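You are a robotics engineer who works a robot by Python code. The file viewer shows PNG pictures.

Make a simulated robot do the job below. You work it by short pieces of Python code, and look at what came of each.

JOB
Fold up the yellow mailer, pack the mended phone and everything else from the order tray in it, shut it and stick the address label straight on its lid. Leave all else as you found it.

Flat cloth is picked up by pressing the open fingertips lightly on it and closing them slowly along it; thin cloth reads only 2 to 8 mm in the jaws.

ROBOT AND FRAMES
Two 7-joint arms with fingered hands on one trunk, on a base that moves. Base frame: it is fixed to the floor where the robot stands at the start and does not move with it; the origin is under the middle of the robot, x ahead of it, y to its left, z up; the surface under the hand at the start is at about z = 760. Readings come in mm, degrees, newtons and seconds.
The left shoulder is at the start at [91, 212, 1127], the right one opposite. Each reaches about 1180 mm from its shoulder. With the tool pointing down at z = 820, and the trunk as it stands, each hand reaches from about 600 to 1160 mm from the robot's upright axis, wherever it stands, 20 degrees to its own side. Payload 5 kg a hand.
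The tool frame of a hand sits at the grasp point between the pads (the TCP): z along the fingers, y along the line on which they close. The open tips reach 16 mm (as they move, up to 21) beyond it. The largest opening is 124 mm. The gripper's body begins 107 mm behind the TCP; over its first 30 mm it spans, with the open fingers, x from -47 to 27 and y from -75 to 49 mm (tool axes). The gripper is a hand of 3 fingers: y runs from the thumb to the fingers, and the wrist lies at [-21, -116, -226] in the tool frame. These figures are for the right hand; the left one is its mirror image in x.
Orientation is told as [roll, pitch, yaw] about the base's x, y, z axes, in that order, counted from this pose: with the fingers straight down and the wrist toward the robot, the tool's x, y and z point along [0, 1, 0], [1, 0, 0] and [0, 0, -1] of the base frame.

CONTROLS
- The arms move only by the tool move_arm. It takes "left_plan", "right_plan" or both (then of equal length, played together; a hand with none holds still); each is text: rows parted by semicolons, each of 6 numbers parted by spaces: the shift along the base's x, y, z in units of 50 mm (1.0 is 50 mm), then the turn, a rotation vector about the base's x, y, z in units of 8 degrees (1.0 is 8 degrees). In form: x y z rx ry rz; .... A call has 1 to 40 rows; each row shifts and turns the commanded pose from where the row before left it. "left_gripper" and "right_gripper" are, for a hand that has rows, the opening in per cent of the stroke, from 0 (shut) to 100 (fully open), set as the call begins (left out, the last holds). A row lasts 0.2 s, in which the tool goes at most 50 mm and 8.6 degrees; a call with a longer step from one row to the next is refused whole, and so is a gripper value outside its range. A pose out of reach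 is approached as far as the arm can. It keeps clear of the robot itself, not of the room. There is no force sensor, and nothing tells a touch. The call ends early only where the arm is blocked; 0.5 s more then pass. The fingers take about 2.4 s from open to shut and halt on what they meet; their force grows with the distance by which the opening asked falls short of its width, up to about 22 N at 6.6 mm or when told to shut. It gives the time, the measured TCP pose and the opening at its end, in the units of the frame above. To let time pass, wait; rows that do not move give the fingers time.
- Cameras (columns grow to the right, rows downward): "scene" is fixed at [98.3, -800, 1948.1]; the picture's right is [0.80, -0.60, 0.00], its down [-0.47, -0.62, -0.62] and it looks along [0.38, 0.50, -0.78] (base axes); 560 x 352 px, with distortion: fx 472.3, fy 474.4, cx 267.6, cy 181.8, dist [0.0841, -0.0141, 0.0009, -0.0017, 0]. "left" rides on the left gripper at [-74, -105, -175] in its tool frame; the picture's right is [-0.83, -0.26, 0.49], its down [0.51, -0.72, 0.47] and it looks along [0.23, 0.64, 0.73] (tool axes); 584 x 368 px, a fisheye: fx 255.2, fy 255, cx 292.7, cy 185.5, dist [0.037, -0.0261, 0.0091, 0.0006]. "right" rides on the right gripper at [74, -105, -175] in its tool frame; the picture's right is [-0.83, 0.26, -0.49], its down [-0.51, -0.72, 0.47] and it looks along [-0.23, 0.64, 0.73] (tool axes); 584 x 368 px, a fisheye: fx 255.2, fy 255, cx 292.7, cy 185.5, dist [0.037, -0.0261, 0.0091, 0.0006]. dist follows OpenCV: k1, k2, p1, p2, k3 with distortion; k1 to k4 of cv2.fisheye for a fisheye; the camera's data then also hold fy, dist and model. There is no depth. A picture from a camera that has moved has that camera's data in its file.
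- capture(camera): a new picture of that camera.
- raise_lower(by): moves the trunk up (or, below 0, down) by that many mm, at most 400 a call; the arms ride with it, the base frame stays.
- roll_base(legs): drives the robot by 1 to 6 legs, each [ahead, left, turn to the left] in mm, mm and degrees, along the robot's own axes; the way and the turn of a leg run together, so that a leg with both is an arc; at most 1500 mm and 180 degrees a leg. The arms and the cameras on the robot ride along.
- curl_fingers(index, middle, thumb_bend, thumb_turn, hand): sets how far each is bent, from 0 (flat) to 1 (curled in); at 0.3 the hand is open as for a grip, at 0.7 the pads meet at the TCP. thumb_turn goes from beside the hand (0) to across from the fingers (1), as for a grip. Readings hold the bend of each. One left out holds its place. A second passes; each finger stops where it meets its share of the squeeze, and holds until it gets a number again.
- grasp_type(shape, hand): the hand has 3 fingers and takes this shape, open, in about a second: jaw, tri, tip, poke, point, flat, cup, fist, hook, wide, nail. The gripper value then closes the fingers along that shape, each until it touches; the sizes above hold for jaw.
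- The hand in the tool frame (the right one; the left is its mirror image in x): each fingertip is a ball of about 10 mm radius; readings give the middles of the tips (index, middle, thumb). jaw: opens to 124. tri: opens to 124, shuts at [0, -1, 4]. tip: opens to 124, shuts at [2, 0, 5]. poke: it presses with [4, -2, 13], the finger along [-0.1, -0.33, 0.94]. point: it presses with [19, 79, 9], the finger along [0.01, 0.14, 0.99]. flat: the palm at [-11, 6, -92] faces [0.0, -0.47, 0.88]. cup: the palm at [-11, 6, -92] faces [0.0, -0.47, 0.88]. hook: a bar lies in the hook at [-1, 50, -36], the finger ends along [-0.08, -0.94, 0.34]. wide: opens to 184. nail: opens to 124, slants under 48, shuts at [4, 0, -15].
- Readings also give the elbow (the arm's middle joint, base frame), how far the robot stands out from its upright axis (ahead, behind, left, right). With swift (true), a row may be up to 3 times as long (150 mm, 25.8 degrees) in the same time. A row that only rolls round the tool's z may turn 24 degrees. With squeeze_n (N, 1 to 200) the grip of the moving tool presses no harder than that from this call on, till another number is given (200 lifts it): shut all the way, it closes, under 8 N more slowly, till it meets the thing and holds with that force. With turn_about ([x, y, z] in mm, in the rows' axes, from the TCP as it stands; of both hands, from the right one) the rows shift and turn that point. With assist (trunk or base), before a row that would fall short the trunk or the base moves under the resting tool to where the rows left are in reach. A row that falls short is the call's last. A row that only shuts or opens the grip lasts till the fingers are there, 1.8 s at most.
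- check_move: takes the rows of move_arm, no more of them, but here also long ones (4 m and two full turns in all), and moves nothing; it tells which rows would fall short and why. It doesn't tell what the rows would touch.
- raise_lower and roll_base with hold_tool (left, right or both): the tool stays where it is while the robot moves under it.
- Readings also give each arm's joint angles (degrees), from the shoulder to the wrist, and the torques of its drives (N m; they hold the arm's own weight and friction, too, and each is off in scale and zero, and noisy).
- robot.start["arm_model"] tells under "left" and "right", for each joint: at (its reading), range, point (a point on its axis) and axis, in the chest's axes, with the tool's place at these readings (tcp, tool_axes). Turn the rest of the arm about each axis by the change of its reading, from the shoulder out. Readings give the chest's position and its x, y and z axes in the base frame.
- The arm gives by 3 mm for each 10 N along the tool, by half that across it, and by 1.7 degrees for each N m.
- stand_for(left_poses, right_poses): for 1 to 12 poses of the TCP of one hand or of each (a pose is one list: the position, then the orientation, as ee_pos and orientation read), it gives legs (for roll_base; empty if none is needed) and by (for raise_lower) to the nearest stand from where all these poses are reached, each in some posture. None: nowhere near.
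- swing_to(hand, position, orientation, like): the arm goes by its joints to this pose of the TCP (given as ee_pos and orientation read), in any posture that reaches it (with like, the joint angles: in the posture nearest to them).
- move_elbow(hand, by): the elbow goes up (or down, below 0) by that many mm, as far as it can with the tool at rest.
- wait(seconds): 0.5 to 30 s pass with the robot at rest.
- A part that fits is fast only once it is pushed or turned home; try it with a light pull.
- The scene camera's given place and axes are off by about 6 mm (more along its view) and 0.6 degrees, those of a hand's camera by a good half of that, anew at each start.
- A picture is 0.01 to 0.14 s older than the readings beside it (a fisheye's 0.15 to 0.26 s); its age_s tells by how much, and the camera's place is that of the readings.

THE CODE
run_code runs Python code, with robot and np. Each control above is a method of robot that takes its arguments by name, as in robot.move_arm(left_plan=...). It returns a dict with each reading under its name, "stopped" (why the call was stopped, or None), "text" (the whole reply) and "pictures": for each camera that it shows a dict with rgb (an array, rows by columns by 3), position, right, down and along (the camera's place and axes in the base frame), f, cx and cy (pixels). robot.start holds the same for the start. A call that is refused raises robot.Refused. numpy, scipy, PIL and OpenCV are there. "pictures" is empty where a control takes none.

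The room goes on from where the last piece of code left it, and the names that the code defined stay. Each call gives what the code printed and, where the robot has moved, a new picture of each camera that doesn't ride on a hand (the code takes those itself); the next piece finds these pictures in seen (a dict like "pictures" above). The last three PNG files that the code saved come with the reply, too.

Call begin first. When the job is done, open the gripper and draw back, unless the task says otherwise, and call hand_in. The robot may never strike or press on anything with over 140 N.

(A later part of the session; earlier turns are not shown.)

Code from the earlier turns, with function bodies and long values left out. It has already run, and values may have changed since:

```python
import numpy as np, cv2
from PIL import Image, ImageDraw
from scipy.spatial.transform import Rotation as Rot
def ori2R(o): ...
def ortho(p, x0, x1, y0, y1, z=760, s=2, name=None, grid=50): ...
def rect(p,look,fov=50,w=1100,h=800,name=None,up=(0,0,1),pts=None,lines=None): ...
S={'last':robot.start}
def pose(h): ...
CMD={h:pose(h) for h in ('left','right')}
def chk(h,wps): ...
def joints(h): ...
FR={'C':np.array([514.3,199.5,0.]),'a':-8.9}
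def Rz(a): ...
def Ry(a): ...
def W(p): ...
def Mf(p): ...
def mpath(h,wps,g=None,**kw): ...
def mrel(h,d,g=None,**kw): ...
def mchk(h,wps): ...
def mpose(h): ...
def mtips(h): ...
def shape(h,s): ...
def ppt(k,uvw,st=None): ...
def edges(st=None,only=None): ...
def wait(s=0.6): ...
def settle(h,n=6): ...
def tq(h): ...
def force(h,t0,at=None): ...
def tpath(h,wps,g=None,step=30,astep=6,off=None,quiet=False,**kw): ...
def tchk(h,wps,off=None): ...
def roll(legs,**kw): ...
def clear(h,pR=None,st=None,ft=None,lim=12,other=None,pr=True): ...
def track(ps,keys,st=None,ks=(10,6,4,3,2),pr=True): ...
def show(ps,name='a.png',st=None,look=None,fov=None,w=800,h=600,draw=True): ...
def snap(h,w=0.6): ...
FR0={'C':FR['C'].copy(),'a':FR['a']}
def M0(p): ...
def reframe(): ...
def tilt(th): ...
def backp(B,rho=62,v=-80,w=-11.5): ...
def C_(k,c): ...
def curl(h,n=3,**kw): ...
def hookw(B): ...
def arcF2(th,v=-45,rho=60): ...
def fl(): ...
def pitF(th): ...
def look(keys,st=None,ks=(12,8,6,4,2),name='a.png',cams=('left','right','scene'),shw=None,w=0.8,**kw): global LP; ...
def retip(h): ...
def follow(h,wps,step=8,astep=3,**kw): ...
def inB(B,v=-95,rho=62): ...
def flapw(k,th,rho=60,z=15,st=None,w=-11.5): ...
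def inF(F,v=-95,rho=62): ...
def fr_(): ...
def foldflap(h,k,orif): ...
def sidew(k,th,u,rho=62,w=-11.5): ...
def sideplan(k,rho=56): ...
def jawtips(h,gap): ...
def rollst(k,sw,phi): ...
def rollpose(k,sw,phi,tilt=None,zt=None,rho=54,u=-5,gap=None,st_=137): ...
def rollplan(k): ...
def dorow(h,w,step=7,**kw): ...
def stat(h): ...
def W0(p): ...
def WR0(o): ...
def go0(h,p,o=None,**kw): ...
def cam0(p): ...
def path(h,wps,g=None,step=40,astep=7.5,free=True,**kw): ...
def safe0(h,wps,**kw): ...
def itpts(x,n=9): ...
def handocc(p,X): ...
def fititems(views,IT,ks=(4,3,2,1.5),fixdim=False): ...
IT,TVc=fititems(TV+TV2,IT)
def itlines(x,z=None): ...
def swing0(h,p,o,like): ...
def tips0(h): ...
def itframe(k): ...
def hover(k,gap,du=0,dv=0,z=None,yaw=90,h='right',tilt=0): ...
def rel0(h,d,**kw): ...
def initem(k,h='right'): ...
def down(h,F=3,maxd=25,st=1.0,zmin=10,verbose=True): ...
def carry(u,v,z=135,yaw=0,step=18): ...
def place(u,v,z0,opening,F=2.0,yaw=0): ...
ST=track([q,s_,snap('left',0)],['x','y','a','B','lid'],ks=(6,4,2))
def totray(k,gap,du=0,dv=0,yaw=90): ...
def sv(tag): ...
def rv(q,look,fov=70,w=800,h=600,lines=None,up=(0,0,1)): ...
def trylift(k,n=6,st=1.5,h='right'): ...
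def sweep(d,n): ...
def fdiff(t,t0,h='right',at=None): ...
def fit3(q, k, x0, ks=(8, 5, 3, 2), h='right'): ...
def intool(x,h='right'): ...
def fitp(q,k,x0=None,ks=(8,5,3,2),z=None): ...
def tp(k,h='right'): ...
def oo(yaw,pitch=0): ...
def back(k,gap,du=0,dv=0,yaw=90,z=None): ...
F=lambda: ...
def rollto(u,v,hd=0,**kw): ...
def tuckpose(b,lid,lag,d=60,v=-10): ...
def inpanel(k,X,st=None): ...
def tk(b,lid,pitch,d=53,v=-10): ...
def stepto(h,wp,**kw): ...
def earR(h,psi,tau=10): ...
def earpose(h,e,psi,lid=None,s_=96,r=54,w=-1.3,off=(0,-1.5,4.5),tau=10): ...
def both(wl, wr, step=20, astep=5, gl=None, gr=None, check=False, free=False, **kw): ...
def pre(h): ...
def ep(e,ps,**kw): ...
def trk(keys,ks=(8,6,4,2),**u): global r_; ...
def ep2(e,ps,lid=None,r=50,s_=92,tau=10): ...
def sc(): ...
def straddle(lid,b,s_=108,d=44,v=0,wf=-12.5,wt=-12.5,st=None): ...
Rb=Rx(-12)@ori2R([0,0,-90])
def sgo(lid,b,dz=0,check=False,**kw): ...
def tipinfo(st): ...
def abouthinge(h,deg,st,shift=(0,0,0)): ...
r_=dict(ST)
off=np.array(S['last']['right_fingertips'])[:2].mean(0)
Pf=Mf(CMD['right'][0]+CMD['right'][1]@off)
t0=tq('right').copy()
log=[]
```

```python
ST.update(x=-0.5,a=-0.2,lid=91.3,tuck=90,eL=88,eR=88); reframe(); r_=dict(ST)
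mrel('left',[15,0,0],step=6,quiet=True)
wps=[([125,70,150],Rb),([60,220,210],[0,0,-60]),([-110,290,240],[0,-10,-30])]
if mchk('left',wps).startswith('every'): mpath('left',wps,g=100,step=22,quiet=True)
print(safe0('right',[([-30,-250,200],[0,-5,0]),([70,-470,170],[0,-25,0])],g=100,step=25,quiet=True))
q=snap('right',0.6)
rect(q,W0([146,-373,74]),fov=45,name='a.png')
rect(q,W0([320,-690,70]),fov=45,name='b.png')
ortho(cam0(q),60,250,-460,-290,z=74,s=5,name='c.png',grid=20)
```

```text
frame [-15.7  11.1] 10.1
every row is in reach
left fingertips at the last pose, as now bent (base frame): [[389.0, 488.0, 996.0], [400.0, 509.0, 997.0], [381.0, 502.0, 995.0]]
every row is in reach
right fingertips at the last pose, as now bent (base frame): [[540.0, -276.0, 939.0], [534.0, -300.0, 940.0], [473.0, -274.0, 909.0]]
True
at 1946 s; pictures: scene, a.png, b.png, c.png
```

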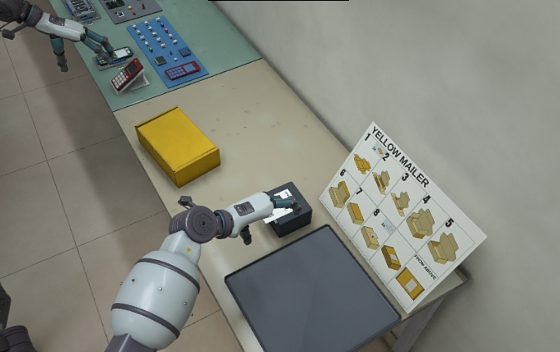

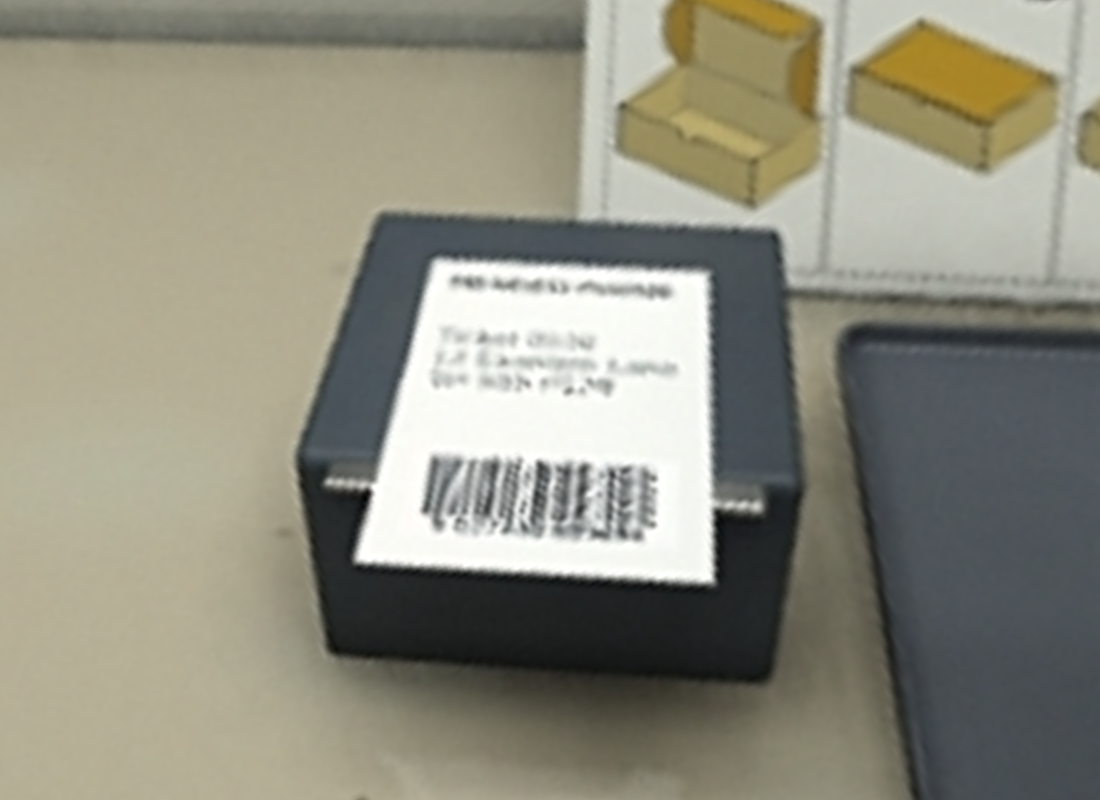

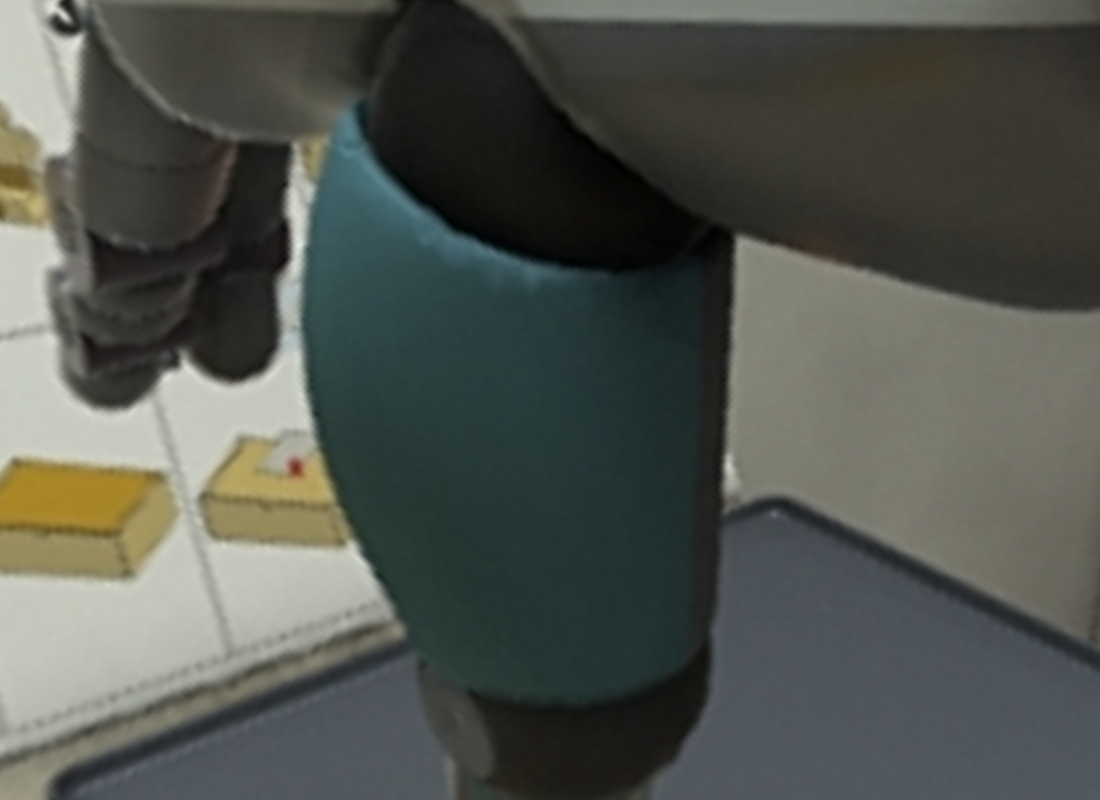

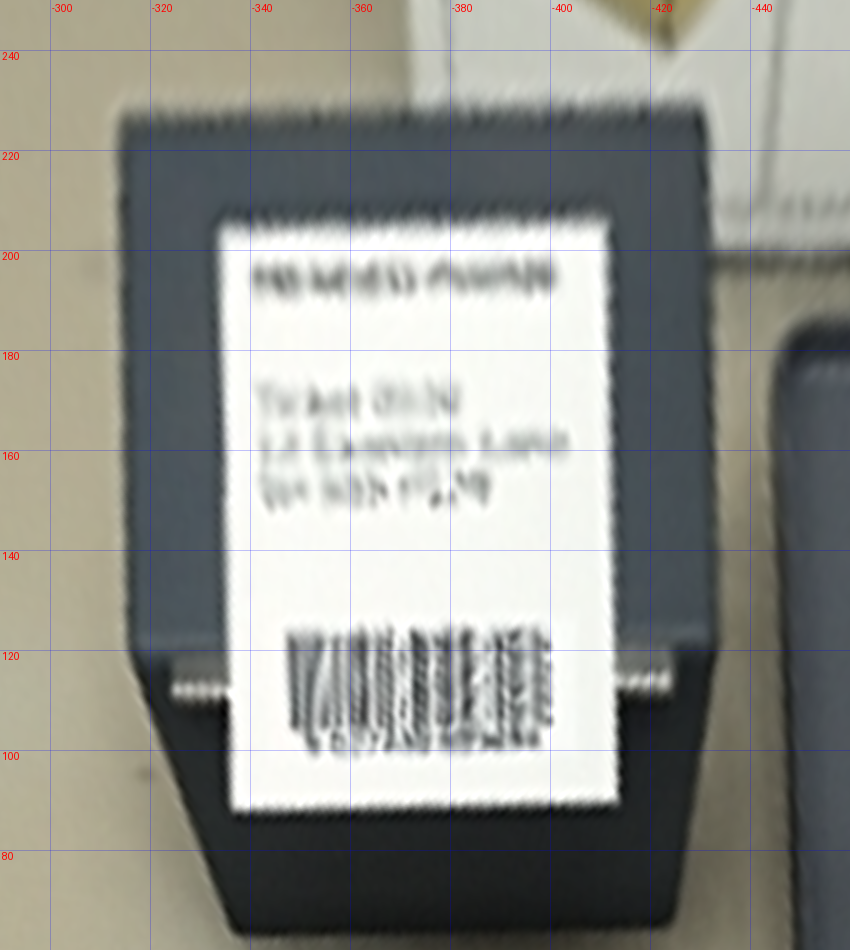

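```python
ok=safe0('right',[([60,-560,150],[0,-5,45]),([105,-660,80],[0,-8,78])],g=30,step=25,quiet=True)
q=snap('right',0.6); print(cam0(q)['position'])
rect(q,W0([325,-755,60]),fov=45,name='a.png'); rect(q,W0([320,-620,60]),fov=55,name='b.png'); qB=q
```

```text
right hand would fall short: row 3 (row 3: the arm is stretched; short by 3.0 mm and 1.0 degrees; the last pose is in reach with the trunk moved by -50.0 mm; with assist the robot looks for a place from which the rows are in reach)
right fingertips at the last pose, as now bent (base frame): [[524.0, -403.0, 845.0], [547.0, -411.0, 844.0], [481.0, -539.0, 827.0]]
[-102.65844555 -398.36856235  284.63461531]
at 1949 s; pictures: scene, a.png, b.png
```

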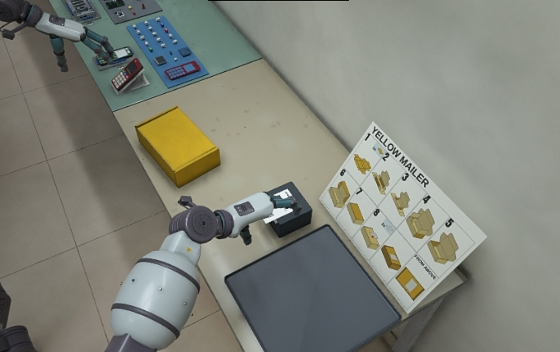

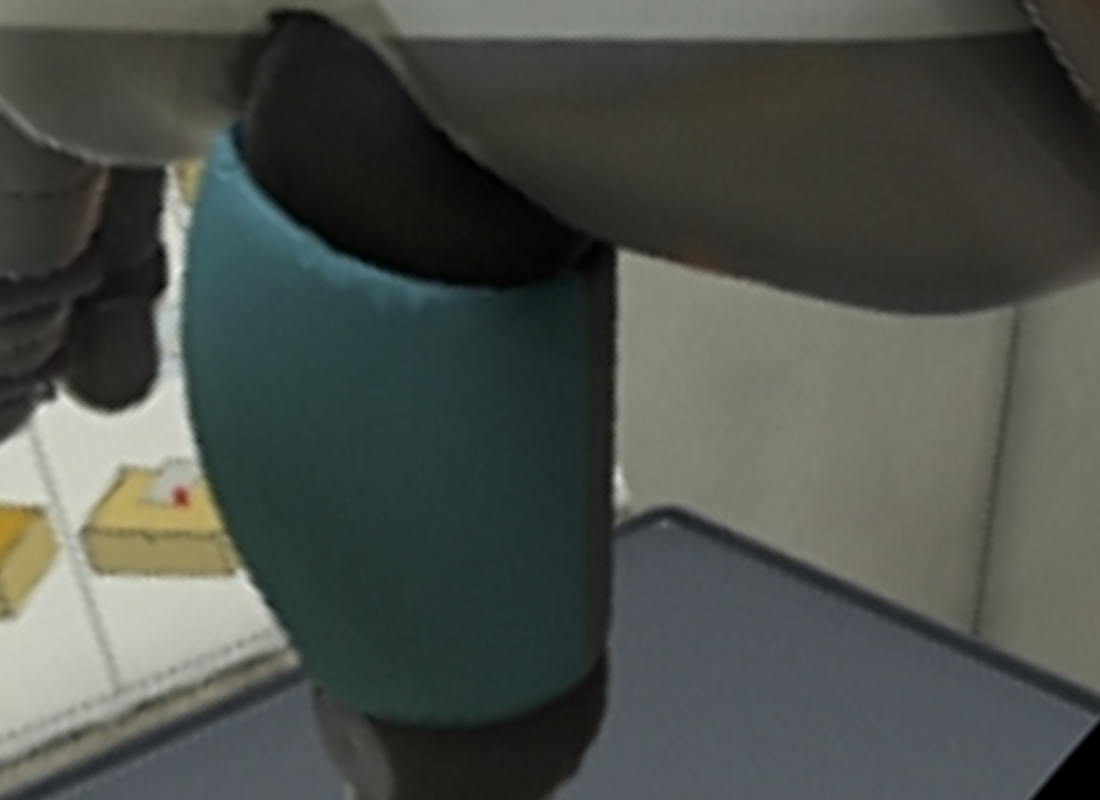

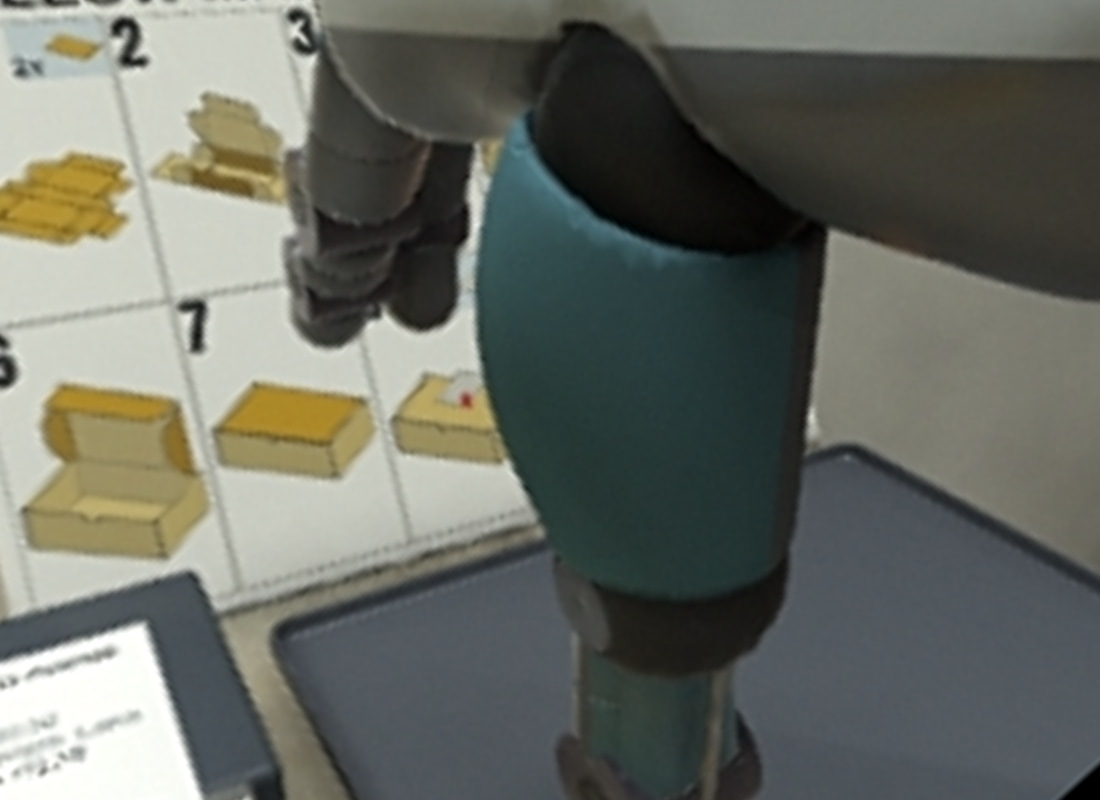

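```python
ok=safe0('right',[([90,-620,170],[0,-20,-10]),([170,-800,150],[0,-25,-20])],g=30,step=25,quiet=True)
if not ok: ok=safe0('right',[([90,-620,170],[0,-20,-10]),([110,-770,170],[0,-25,-25])],g=30,step=25,quiet=True)
q=snap('right',0.6); print(cam0(q)['position'])
rect(q,W0([325,-755,60]),fov=32,name='a.png'); rect(q,W0([320,-640,60]),fov=40,name='b.png'); qB=q
```

```text
every row is in reach
right fingertips at the last pose, as now bent (base frame): [[610.0, -646.0, 936.0], [599.0, -668.0, 935.0], [492.0, -590.0, 877.0]]
[  32.31449113 -672.7537336   264.02143784]
at 1955 s; pictures: scene, a.png, b.png
```

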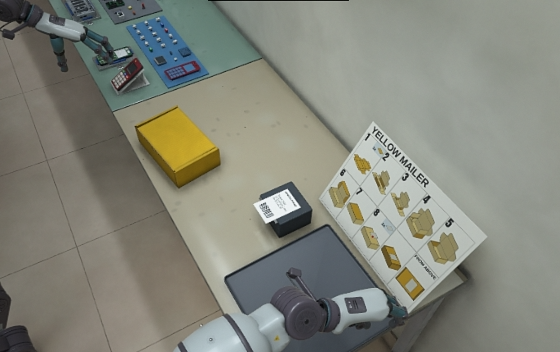

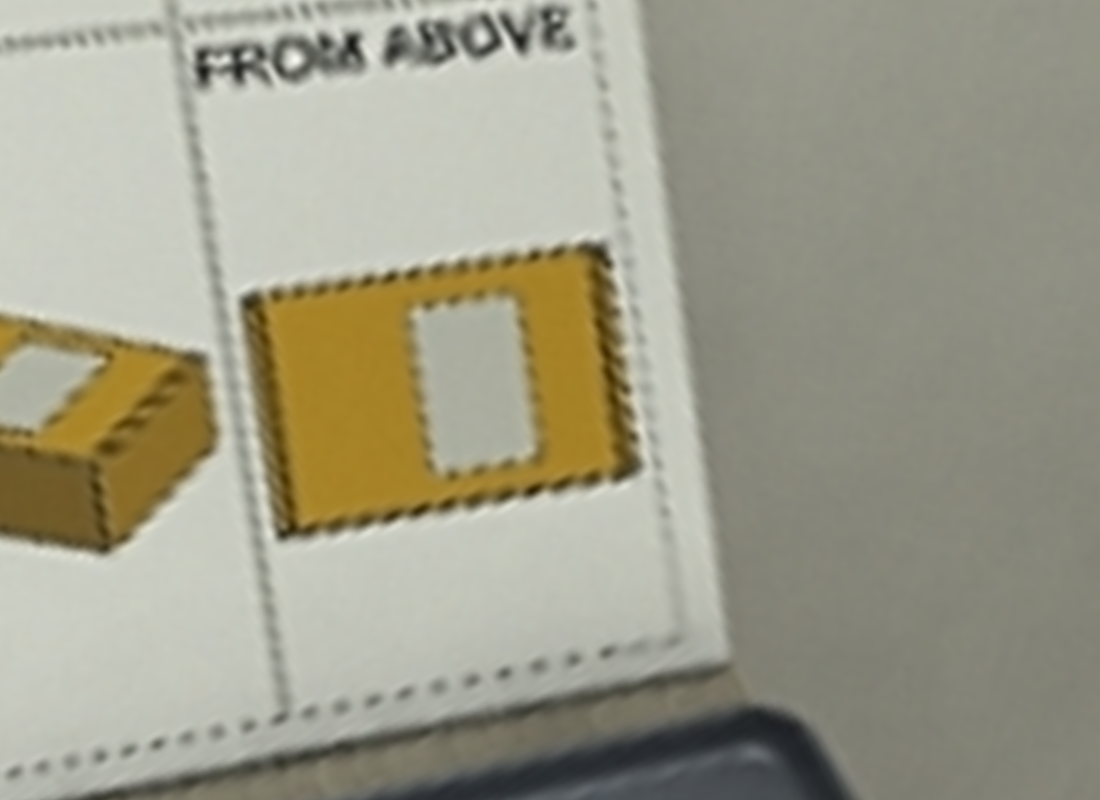

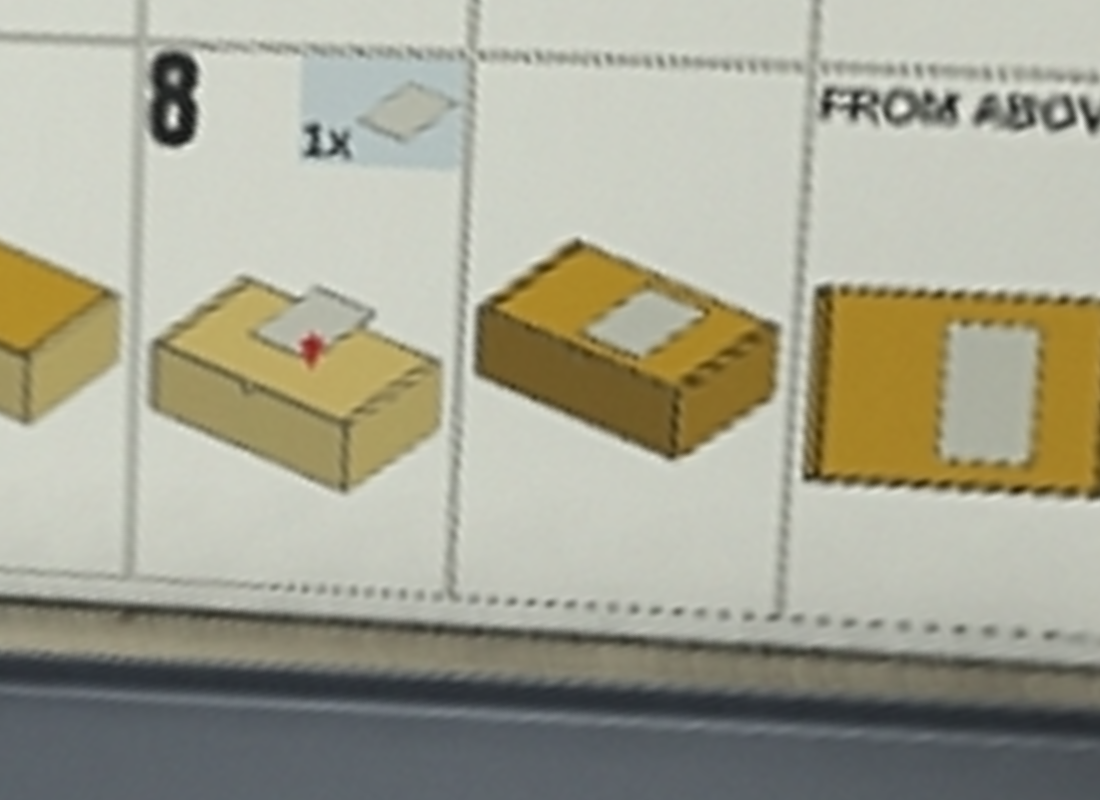

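```python
Hh=cv2.getPerspectiveTransform(np.float32([(241,296),(607,242),(642,474),(279,540)]),np.float32([(81,125),(81,-125),(-80,-125),(-80,125)]))
print(cv2.perspectiveTransform(np.float32([[(409,306),(520,290),(546,463),(434,480)]]),Hh).round(0))
IT['label']=[146.8,-374,1.1,116,77,74.5]
safe0('right',[([60,-620,190],[0,-20,0]),([20,-440,190],[0,-40,0])],g=30,step=25,quiet=True)
q1=snap('right',0.6)
Rl_=Rz(1.1)@ori2R([0,-66,0])
ok=safe0('right',[([30,-378,130],[0,-55,1]),([45,-373,100],Rl_)],g=28/1.24,step=15,quiet=True); joints('right')
q2=snap('right',0.6)
new,qq=fititems([q1,q2],{'label':IT['label']},ks=(6,4,3,2))
Image.fromarray(np.hstack([rv(q,W0([130,-373,74]),fov=50,lines=itlines(new['label'])) for q in qq])).save('a.png')
print(M0(q2['position']),tips0('right'))
```

```text
[[[ 58.  17.]
  [ 58. -60.]
  [-61. -59.]
  [-59.  18.]]]
every row is in reach
right fingertips at the last pose, as now bent (base frame): [[485.0, -237.0, 964.0], [482.0, -260.0, 963.0], [440.0, -238.0, 928.0]]
every row is in reach
right fingertips at the last pose, as now bent (base frame): [[512.0, -174.0, 883.0], [509.0, -197.0, 882.0], [487.0, -178.0, 831.0]]
right [67.5, 65.5, -58.6, 112.1, -51.3, -58.9, 112.7] elbow [-86.3, -447.9, 950.7]
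{'label': [151.7, -372.9, 1.0, 120.9, 78.7, 72.9]} med 0.02
[-161.21440238 -303.73211872   73.12745252] [[  58.3 -364.8  118.7]
 [  58.9 -388.2  118.2]
 [  38.  -372.8   73.5]]
at 1965 s; pictures: scene, a.png
```

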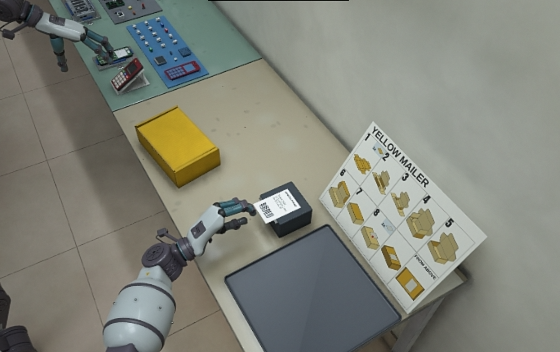

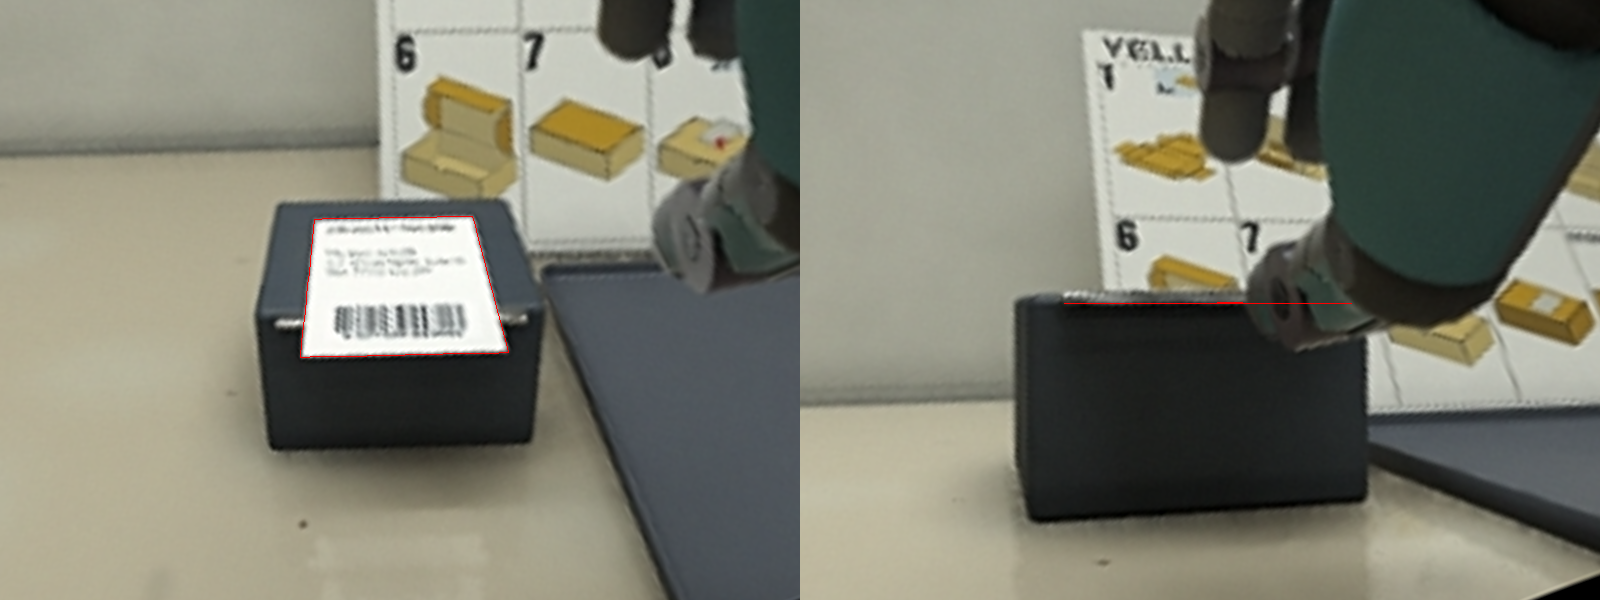

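```python
IT['label']=[145.3,-373.3,1.0,116,77,75.5]
Rl_=Rz(1.0)@ori2R([0,-66,0]); Pp=np.array([100,-372.8,75.3]); tcp=Pp-Rl_@[0,-1.0,4.5]; print(tcp)
wps=[(tcp+[-40,-0.7,4],Rl_),(tcp,Rl_)]
print(chk('right',[(W0(p),WR0(o)) for p,o in wps])[:40])
go0('right',*wps[0],g=24/1.24,step=10,quiet=True); clear('right',pose('right'),lim=30); joints('right')
go0('right',*wps[1],step=6,quiet=True); print(tips0('right').tolist(),M0(pose('right')[0]))
q=snap('right',0.6)
Image.fromarray(np.hstack([rv(q,W0([105,-373,74]),fov=35),rv(sc(),W0([105,-373,74]),fov=9)])).save('a.png')
```

```text
[  96.29634625 -372.86464752   78.04386035]
every row is in reach
right fingertips at the last pose, as now bent (base frame): [[562.0, -182.0, 857.0], [558.0, -206.0, 857.0], [540.0, -187.0, 813.0]]
every row is in reach
right fingertips a
{'label-index': 18, 'label-middle': 17, 'label-thumb': 25}
right [67.1, 63.7, -58.6, 109.1, -53.1, -57.9, 114.2] elbow [-77.0, -437.5, 937.8]
[[109.7, -365.5, 94.7], [111.4, -389.6, 95.8], [91.4, -373.2, 55.1]] [  97.25120981 -373.57148777   77.8       ]
at 1971 s; pictures: scene, a.png
```

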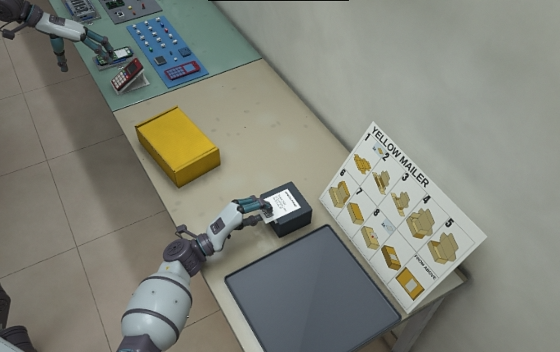

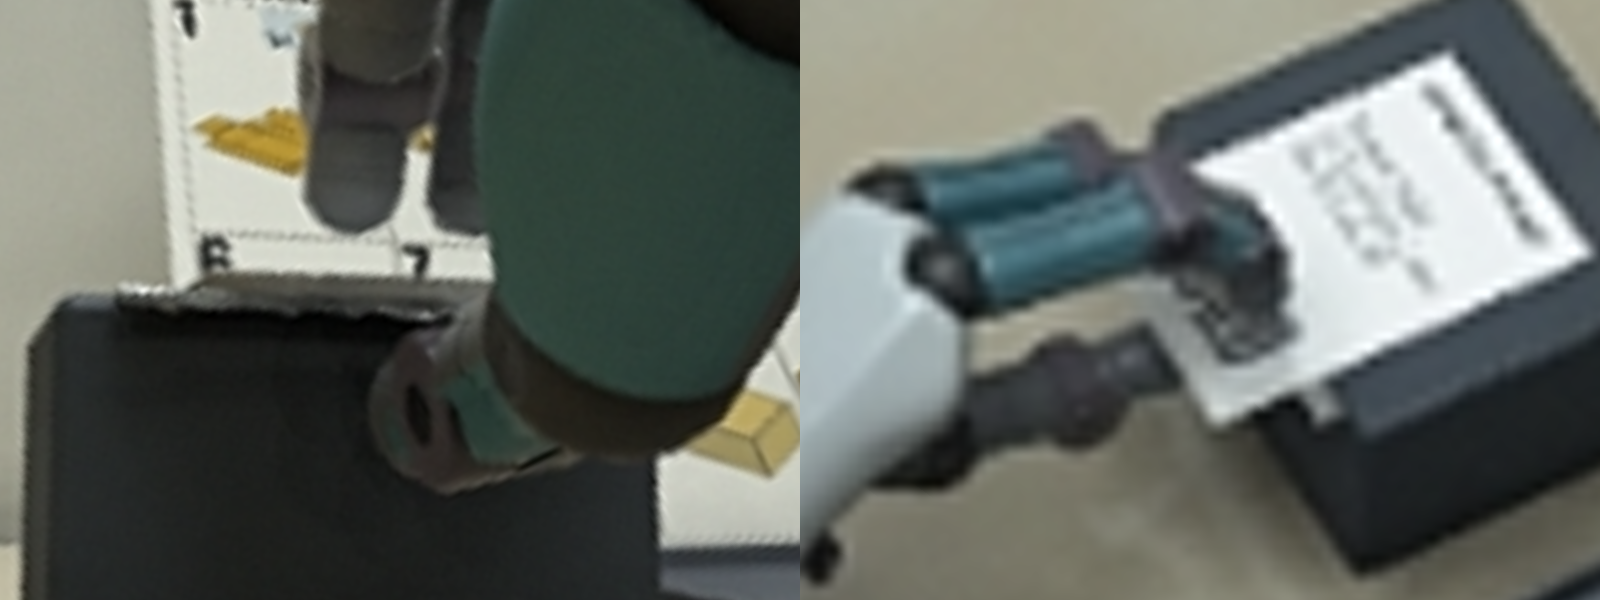

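```python
rel0('right',[0.5,0,0.5],g=0,squeeze_n=7,free=False,quiet=True); wait(1.5); print(S['last']['right_finger_gap'],tips0('right').tolist())
qa=snap('right',0.5); sa=sc()
def lgo(P,pitch,yaw=1.0,**kw):
    R=Rz(yaw)@ori2R([0,pitch,0]); return tpath('right',[(Mf(W0(P)),Rz(FR0['a']-FR['a'])@R)],off=[0,-1,4.5],quiet=True,**kw)
lgo([100,-372.8,92],-71,step=3,astep=1.5,free=False); print(S['last']['right_finger_gap'],tips0('right').tolist())
qb=snap('right',0.5); sb=sc()
Image.fromarray(np.vstack([np.hstack([rv(q_,W0([125,-373,80]),fov=45,h=500),rv(s_,W0([125,-373,80]),fov=10,h=500)]) for q_,s_ in ((qa,sa),(qb,sb))])).save('a.png')
```

```text
0.0 [[104.3, -364.7, 84.1], [104.7, -388.9, 86.1], [96.0, -372.2, 68.5]]
0.0 [[102.0, -363.8, 100.4], [102.0, -389.1, 102.0], [95.2, -372.5, 85.1]]
at 1979 s; pictures: scene, a.png
```

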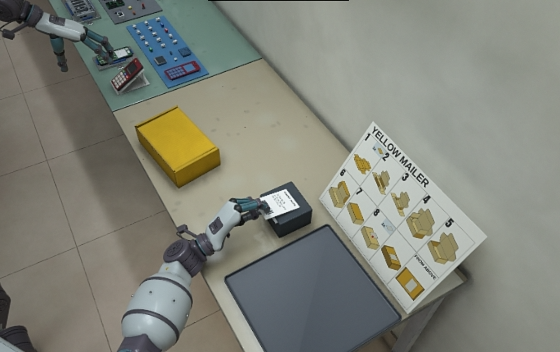

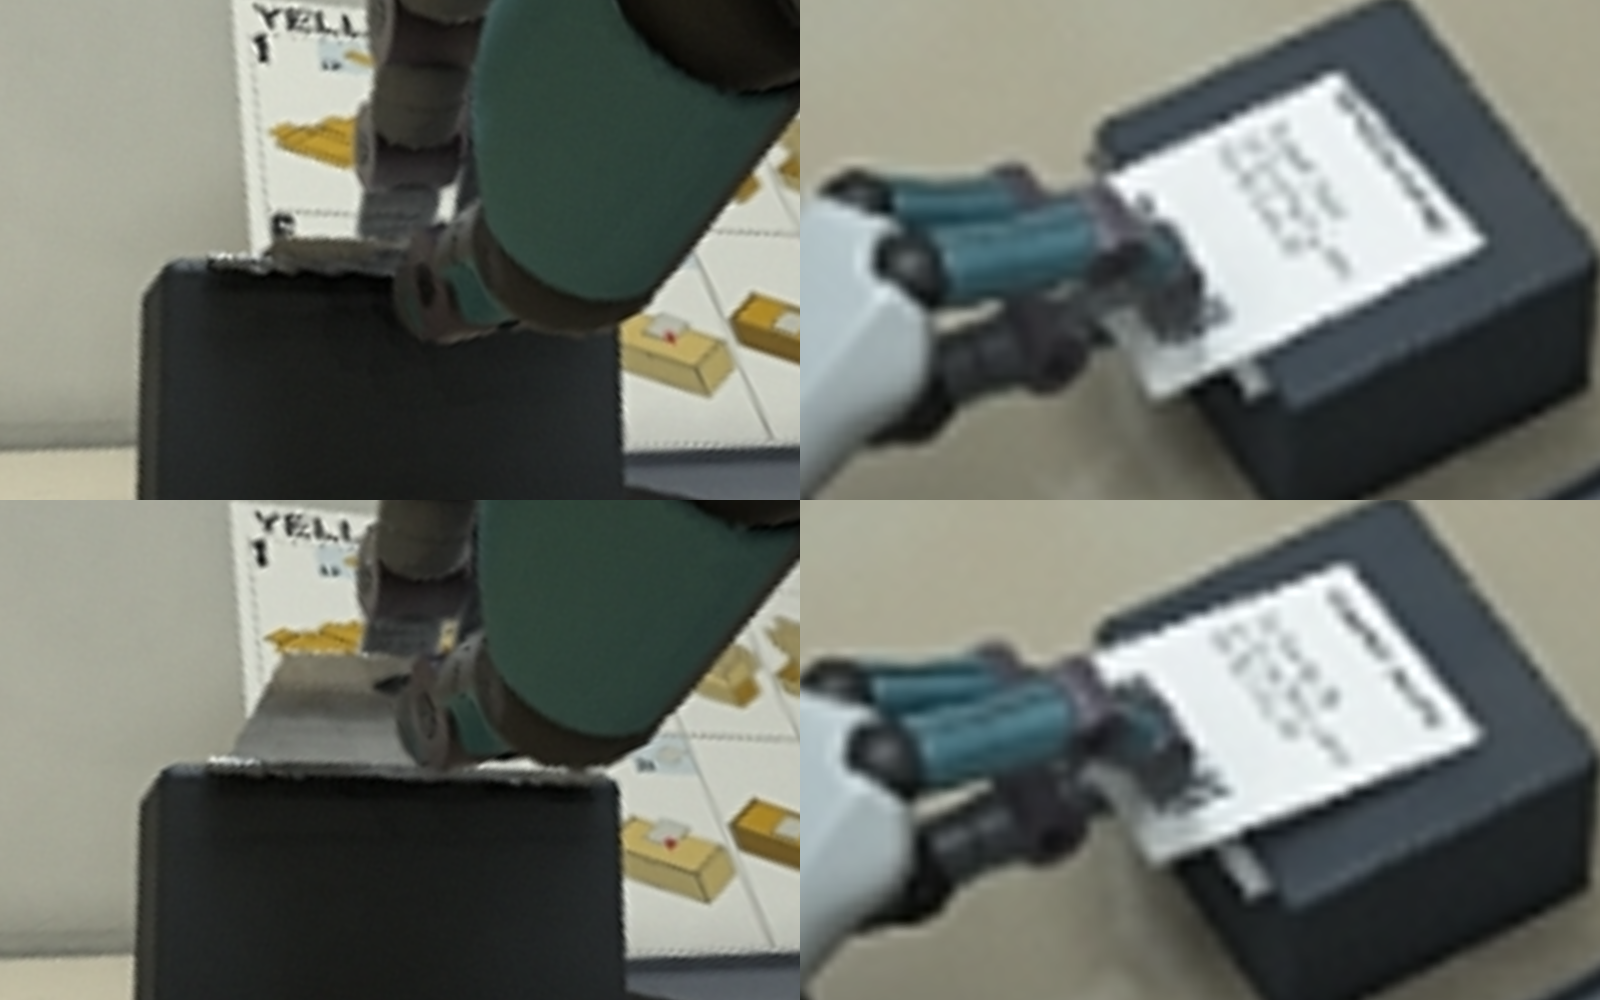

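```python
ims=[]
for a_,pt_ in ((20,-72),(30,-74)):
    lgo([203-102.5*np.cos(np.radians(a_)),-372.8,75.5+102.5*np.sin(np.radians(a_))],pt_,step=3,astep=1.5,free=False)
    ims.append(np.hstack([rv(snap('right',0.5),W0([145,-373,100]),fov=45,h=400),rv(sc(),W0([135,-373,95]),fov=10,h=400)]))
lgo([114,-372.8,150],-76,step=3,astep=1.5,free=False); print(S['last']['right_finger_gap'],tips0('right').tolist())
ims.append(np.hstack([rv(snap('right',0.5),W0([145,-373,110]),fov=45,h=400),rv(sc(),W0([135,-373,110]),fov=10,h=400)]))
Image.fromarray(np.vstack(ims)).save('a.png')
```

```text
0.0 [[115.6, -364.1, 157.8], [116.2, -387.9, 158.6], [110.8, -372.2, 141.3]]
at 1989 s; pictures: scene, a.png
```

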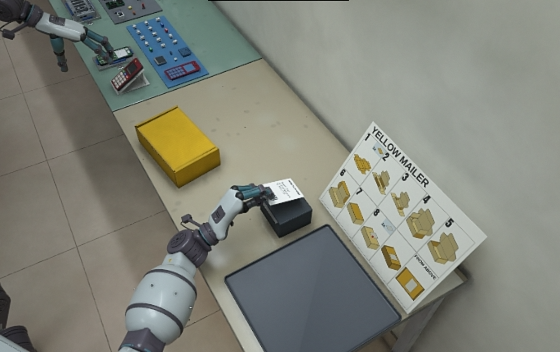

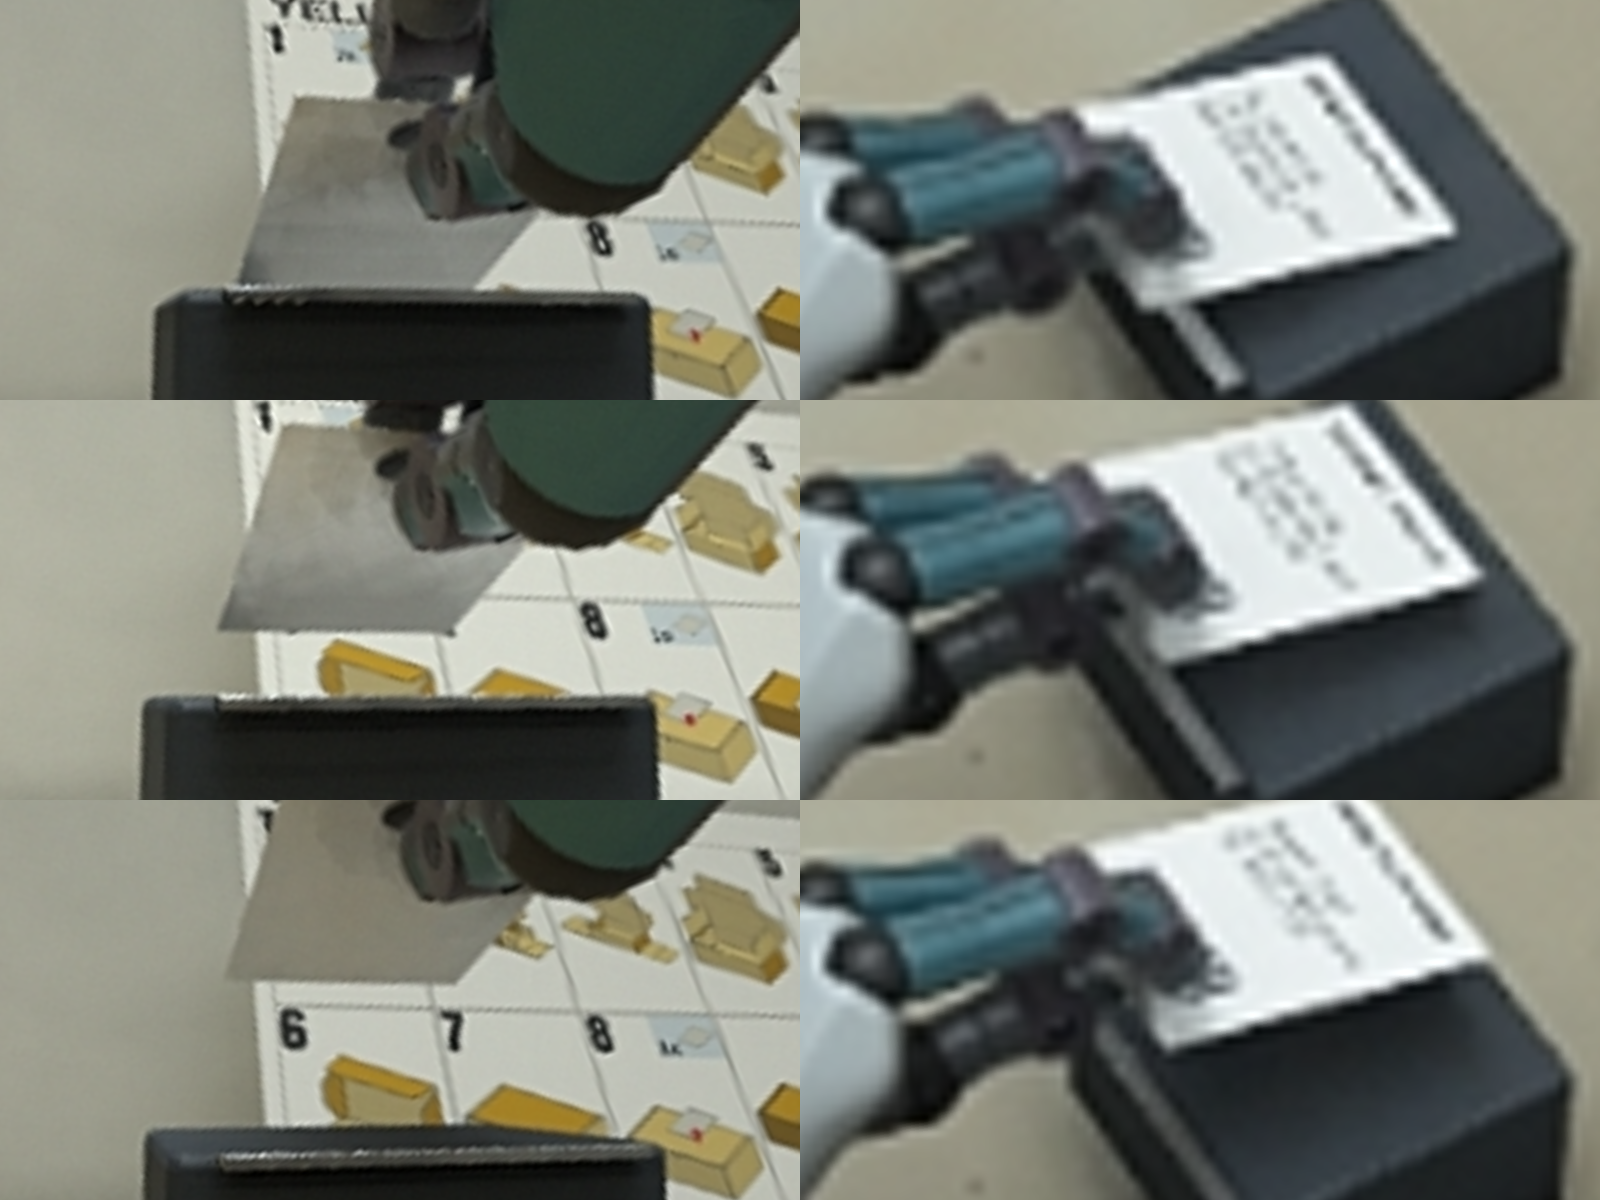

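```python
q=snap('right',0.5); xl,ln=fit3(q,'label',[157,-372,136,0,18,1],ks=(8,5,3,2)); print(xl,intool(xl))
lgo([60,-350,185],-74,step=12,astep=3)
roll([[-95,0,0]],hold_tool='both')
def lb(P,pitch,yaw=0,roll_=0,**kw): return tpath('right',[(np.asarray(P,float),Rz(yaw)@Ry(pitch)@Rz(roll_)@ori2R([0,0,0]))],off=[0,-1,4.5],quiet=True,**kw)
wps=[([-10,-200,185],[0,-74,-4]),([-44,-23,165],[0,-74,0]),([-44,-23,114],[0,-74,0]),([-90,-23,114],[0,-74,0])]
if tchk('right',wps,off=[0,-1,4.5]):
    tpath('right',wps[:2],off=[0,-1,4.5],step=14,astep=3); joints('right')
print(S['last']['right_finger_gap'])
wl=[([0,170,220],[0,0,-45]),([50,90,165],[0,0,-50]),([47,-23,165],[0,0,-50]),([47,-23,95],[0,0,-50])]
print(mchk('left',wl)[:40])
```

```text
[ 1.609e+02 -3.751e+02  1.376e+02 -7.000e-01  1.640e+01  1.000e-01] (array([-2.5, -1.6, 53.4]), array([0.01, 1.  , 0.04]))
None [-431.9, 173.8, 2.3] (array([-110.6,  291.8,  239.9]), array([  0.3, -10.2, -30. ])) (array([   7.2, -367.8,  186.8]), array([ -0.5, -73.8,  -8.8]))
every row is in reach
t=2003 right tip [-44.3 -23.2 164.7] [ -0.1 -74.1   0.2] 
right [79.9, 29.5, -65.1, 104.3, -56.0, -63.7, 91.2] elbow [-4.1, -225.5, 837.7]
0.0
every row is in reach
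left fingertips at the last pose, as now bent (base frame): [[586.0, 127.0, 850.0], [606.0, 142.0, 849.0], [500.0, 241.0, 852.0]]
every row is in reach
left fingertips at
at 2003 s; pictures: scene
```

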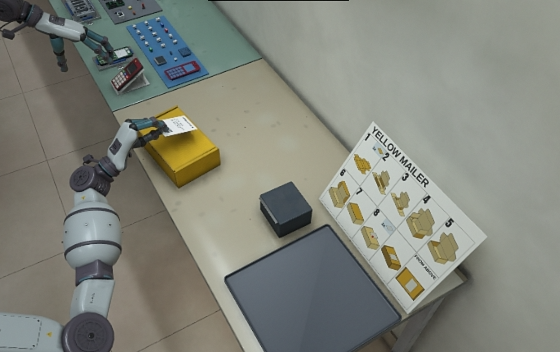

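```python
shape('left','poke'); settle('left')
mpath('left',[([0,170,220],[0,0,-45]),([75,70,165],[0,0,-55])],step=20,quiet=True); print(mtips('left').tolist(),S['last']['left_fingertips'])
def labpose():
    t,R=pose('right'); Rm=Rz(-FR0['a'])@R@np.array([[0,1,0],[0,0,1],[1,0,0.]]); e=Rot.from_matrix(Rm).as_euler('xyz',degrees=True)
    return np.r_[M0(t+R@[-2.5,-1.6,53.4]),e]
def inbox(x,st):
    c=(Mf(W0(x[:3]))-[st['x'],st['y'],0])@Rz(st['a']); return c.round(1),np.round([x[3],x[4],x[5]+FR0['a']-FR['a']-st['a']],1)
ql=snap('left',0.6); qr=snap('right',0); qs=sc(); qs['occ']=ql['occ']
x0=labpose(); print(x0.round(1))
ims=[]
for q_ in (ql,qr,qs):
    st1=track([q_],['x','y','a'],dict(ST),ks=(5,3,2)); xl,ln=fit3(q_,'label',x0,ks=(6,4,3,2)); print(inbox(xl,st1))
    ims.append(rv(q_,W([0,-23,120]),fov=(75 if q_ is ql else 55 if q_ is qr else 13),w=600,h=560,lines=ln+edges(st1,['lid'])))
Image.fromarray(np.hstack(ims)).save('a.png')
```

```text
poke [0.66, 0.9, 1.0, 0.93] [[-4.4, 9.6, 6.4], [14.0, -4.4, -50.2], [-15.0, -1.3, -46.7]] 0.0
left [0.71, 0.93, 1.0, 1.0] [[-4.7, 1.0, 4.2], [12.1, -4.6, -57.0], [-8.5, -4.5, -49.7]] 0.0
[[73.7, 65.0, 159.0], [84.1, 78.8, 220.3], [67.3, 66.9, 212.9]] [[-4.7, 1.0, 4.2], [12.1, -4.6, -57.0], [-8.5, -4.5, -49.7]]
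[ -8.7 -14.  150.8   0.   15.9  10.3]
{'x': -2.7, 'y': 0.3, 'a': -0.4} med 0.39
(array([  0.3, -23.3, 150.3]), array([-1. , 19.1,  0.1]))
{'x': 4.4, 'y': 0.3, 'a': -2.0} med 0.72
(array([ -0.4, -24.8, 152.4]), array([-0.5, 18.5,  2.1]))
{'x': -0.1, 'y': -0.6, 'a': -0.0} med 0.43
(array([ -1.9, -22.6, 151.8]), array([ 0.8, 18.8,  0.7]))
at 2013 s; pictures: scene, a.png
```

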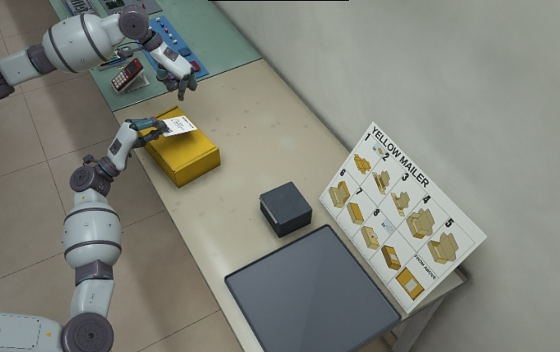

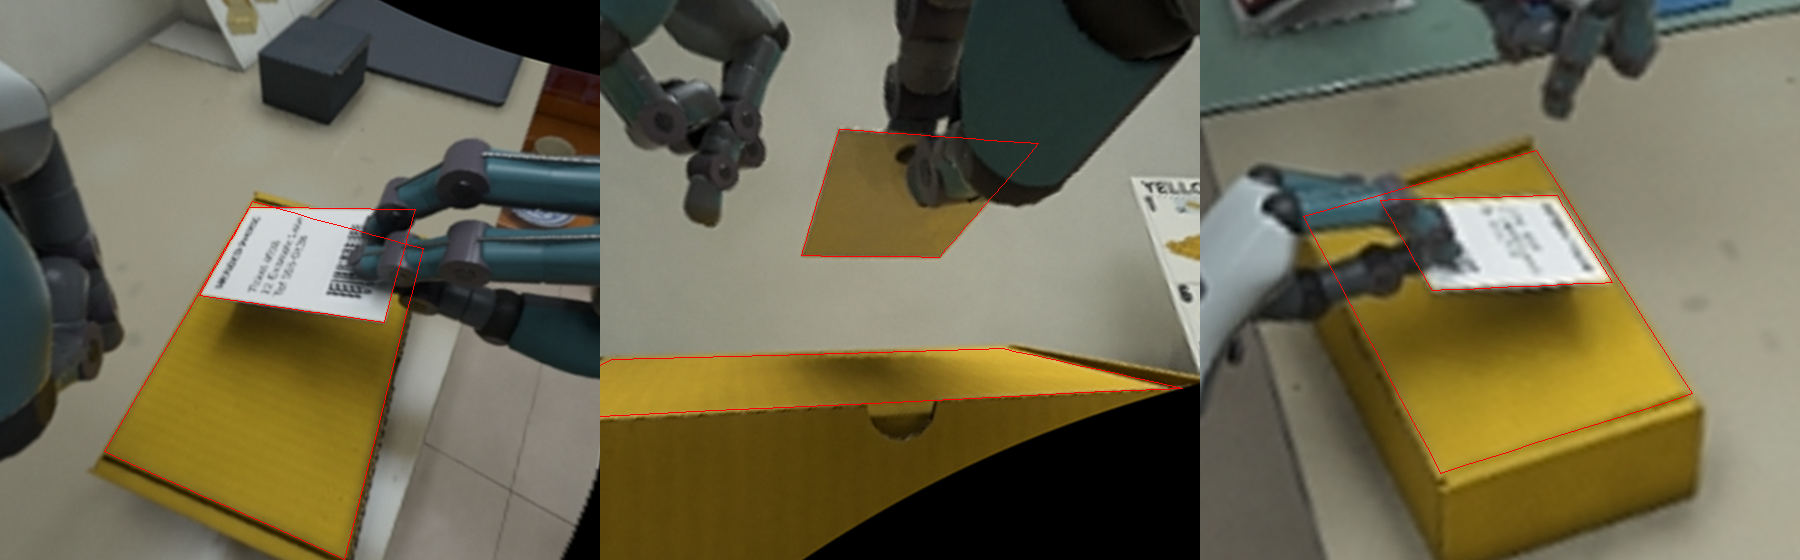

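```python
lb([-42,-23,117],-74,yaw=-0.3,step=8); clear('right',pose('right'),lim=15)
mpath('left',[([62,20,135],[0,0,-55])],step=15,quiet=True); clear('left',pose('left'),lim=15)
ql=snap('left',0.6); qs=sc(); qs['occ']=ql['occ']
x0=labpose(); x0[4]+=3; ims=[]
for q_ in (ql,qs):
    st1=track([q_],['x','y','a'],dict(ST),ks=(5,3,2)); xl,ln=fit3(q_,'label',x0,ks=(6,4,3,2)); print(inbox(xl,st1))
    ims.append(rv(q_,W([0,-23,90]),fov=(70 if q_ is ql else 13),w=800,h=700,lines=None))
Image.fromarray(np.hstack(ims)).save('a.png')
```

```text
{}
{}
{'x': -2.7, 'y': 0.7, 'a': -0.1} med 0.42
(array([-1.000e-01, -2.390e+01,  1.034e+02]), array([-0.8, 19.1, -0.5]))
{'x': 0.4, 'y': -0.9, 'a': -0.1} med 0.29
(array([ -1. , -23.8, 103.2]), array([ 0.8, 18.6,  0.1]))
at 2018 s; pictures: scene, a.png
```

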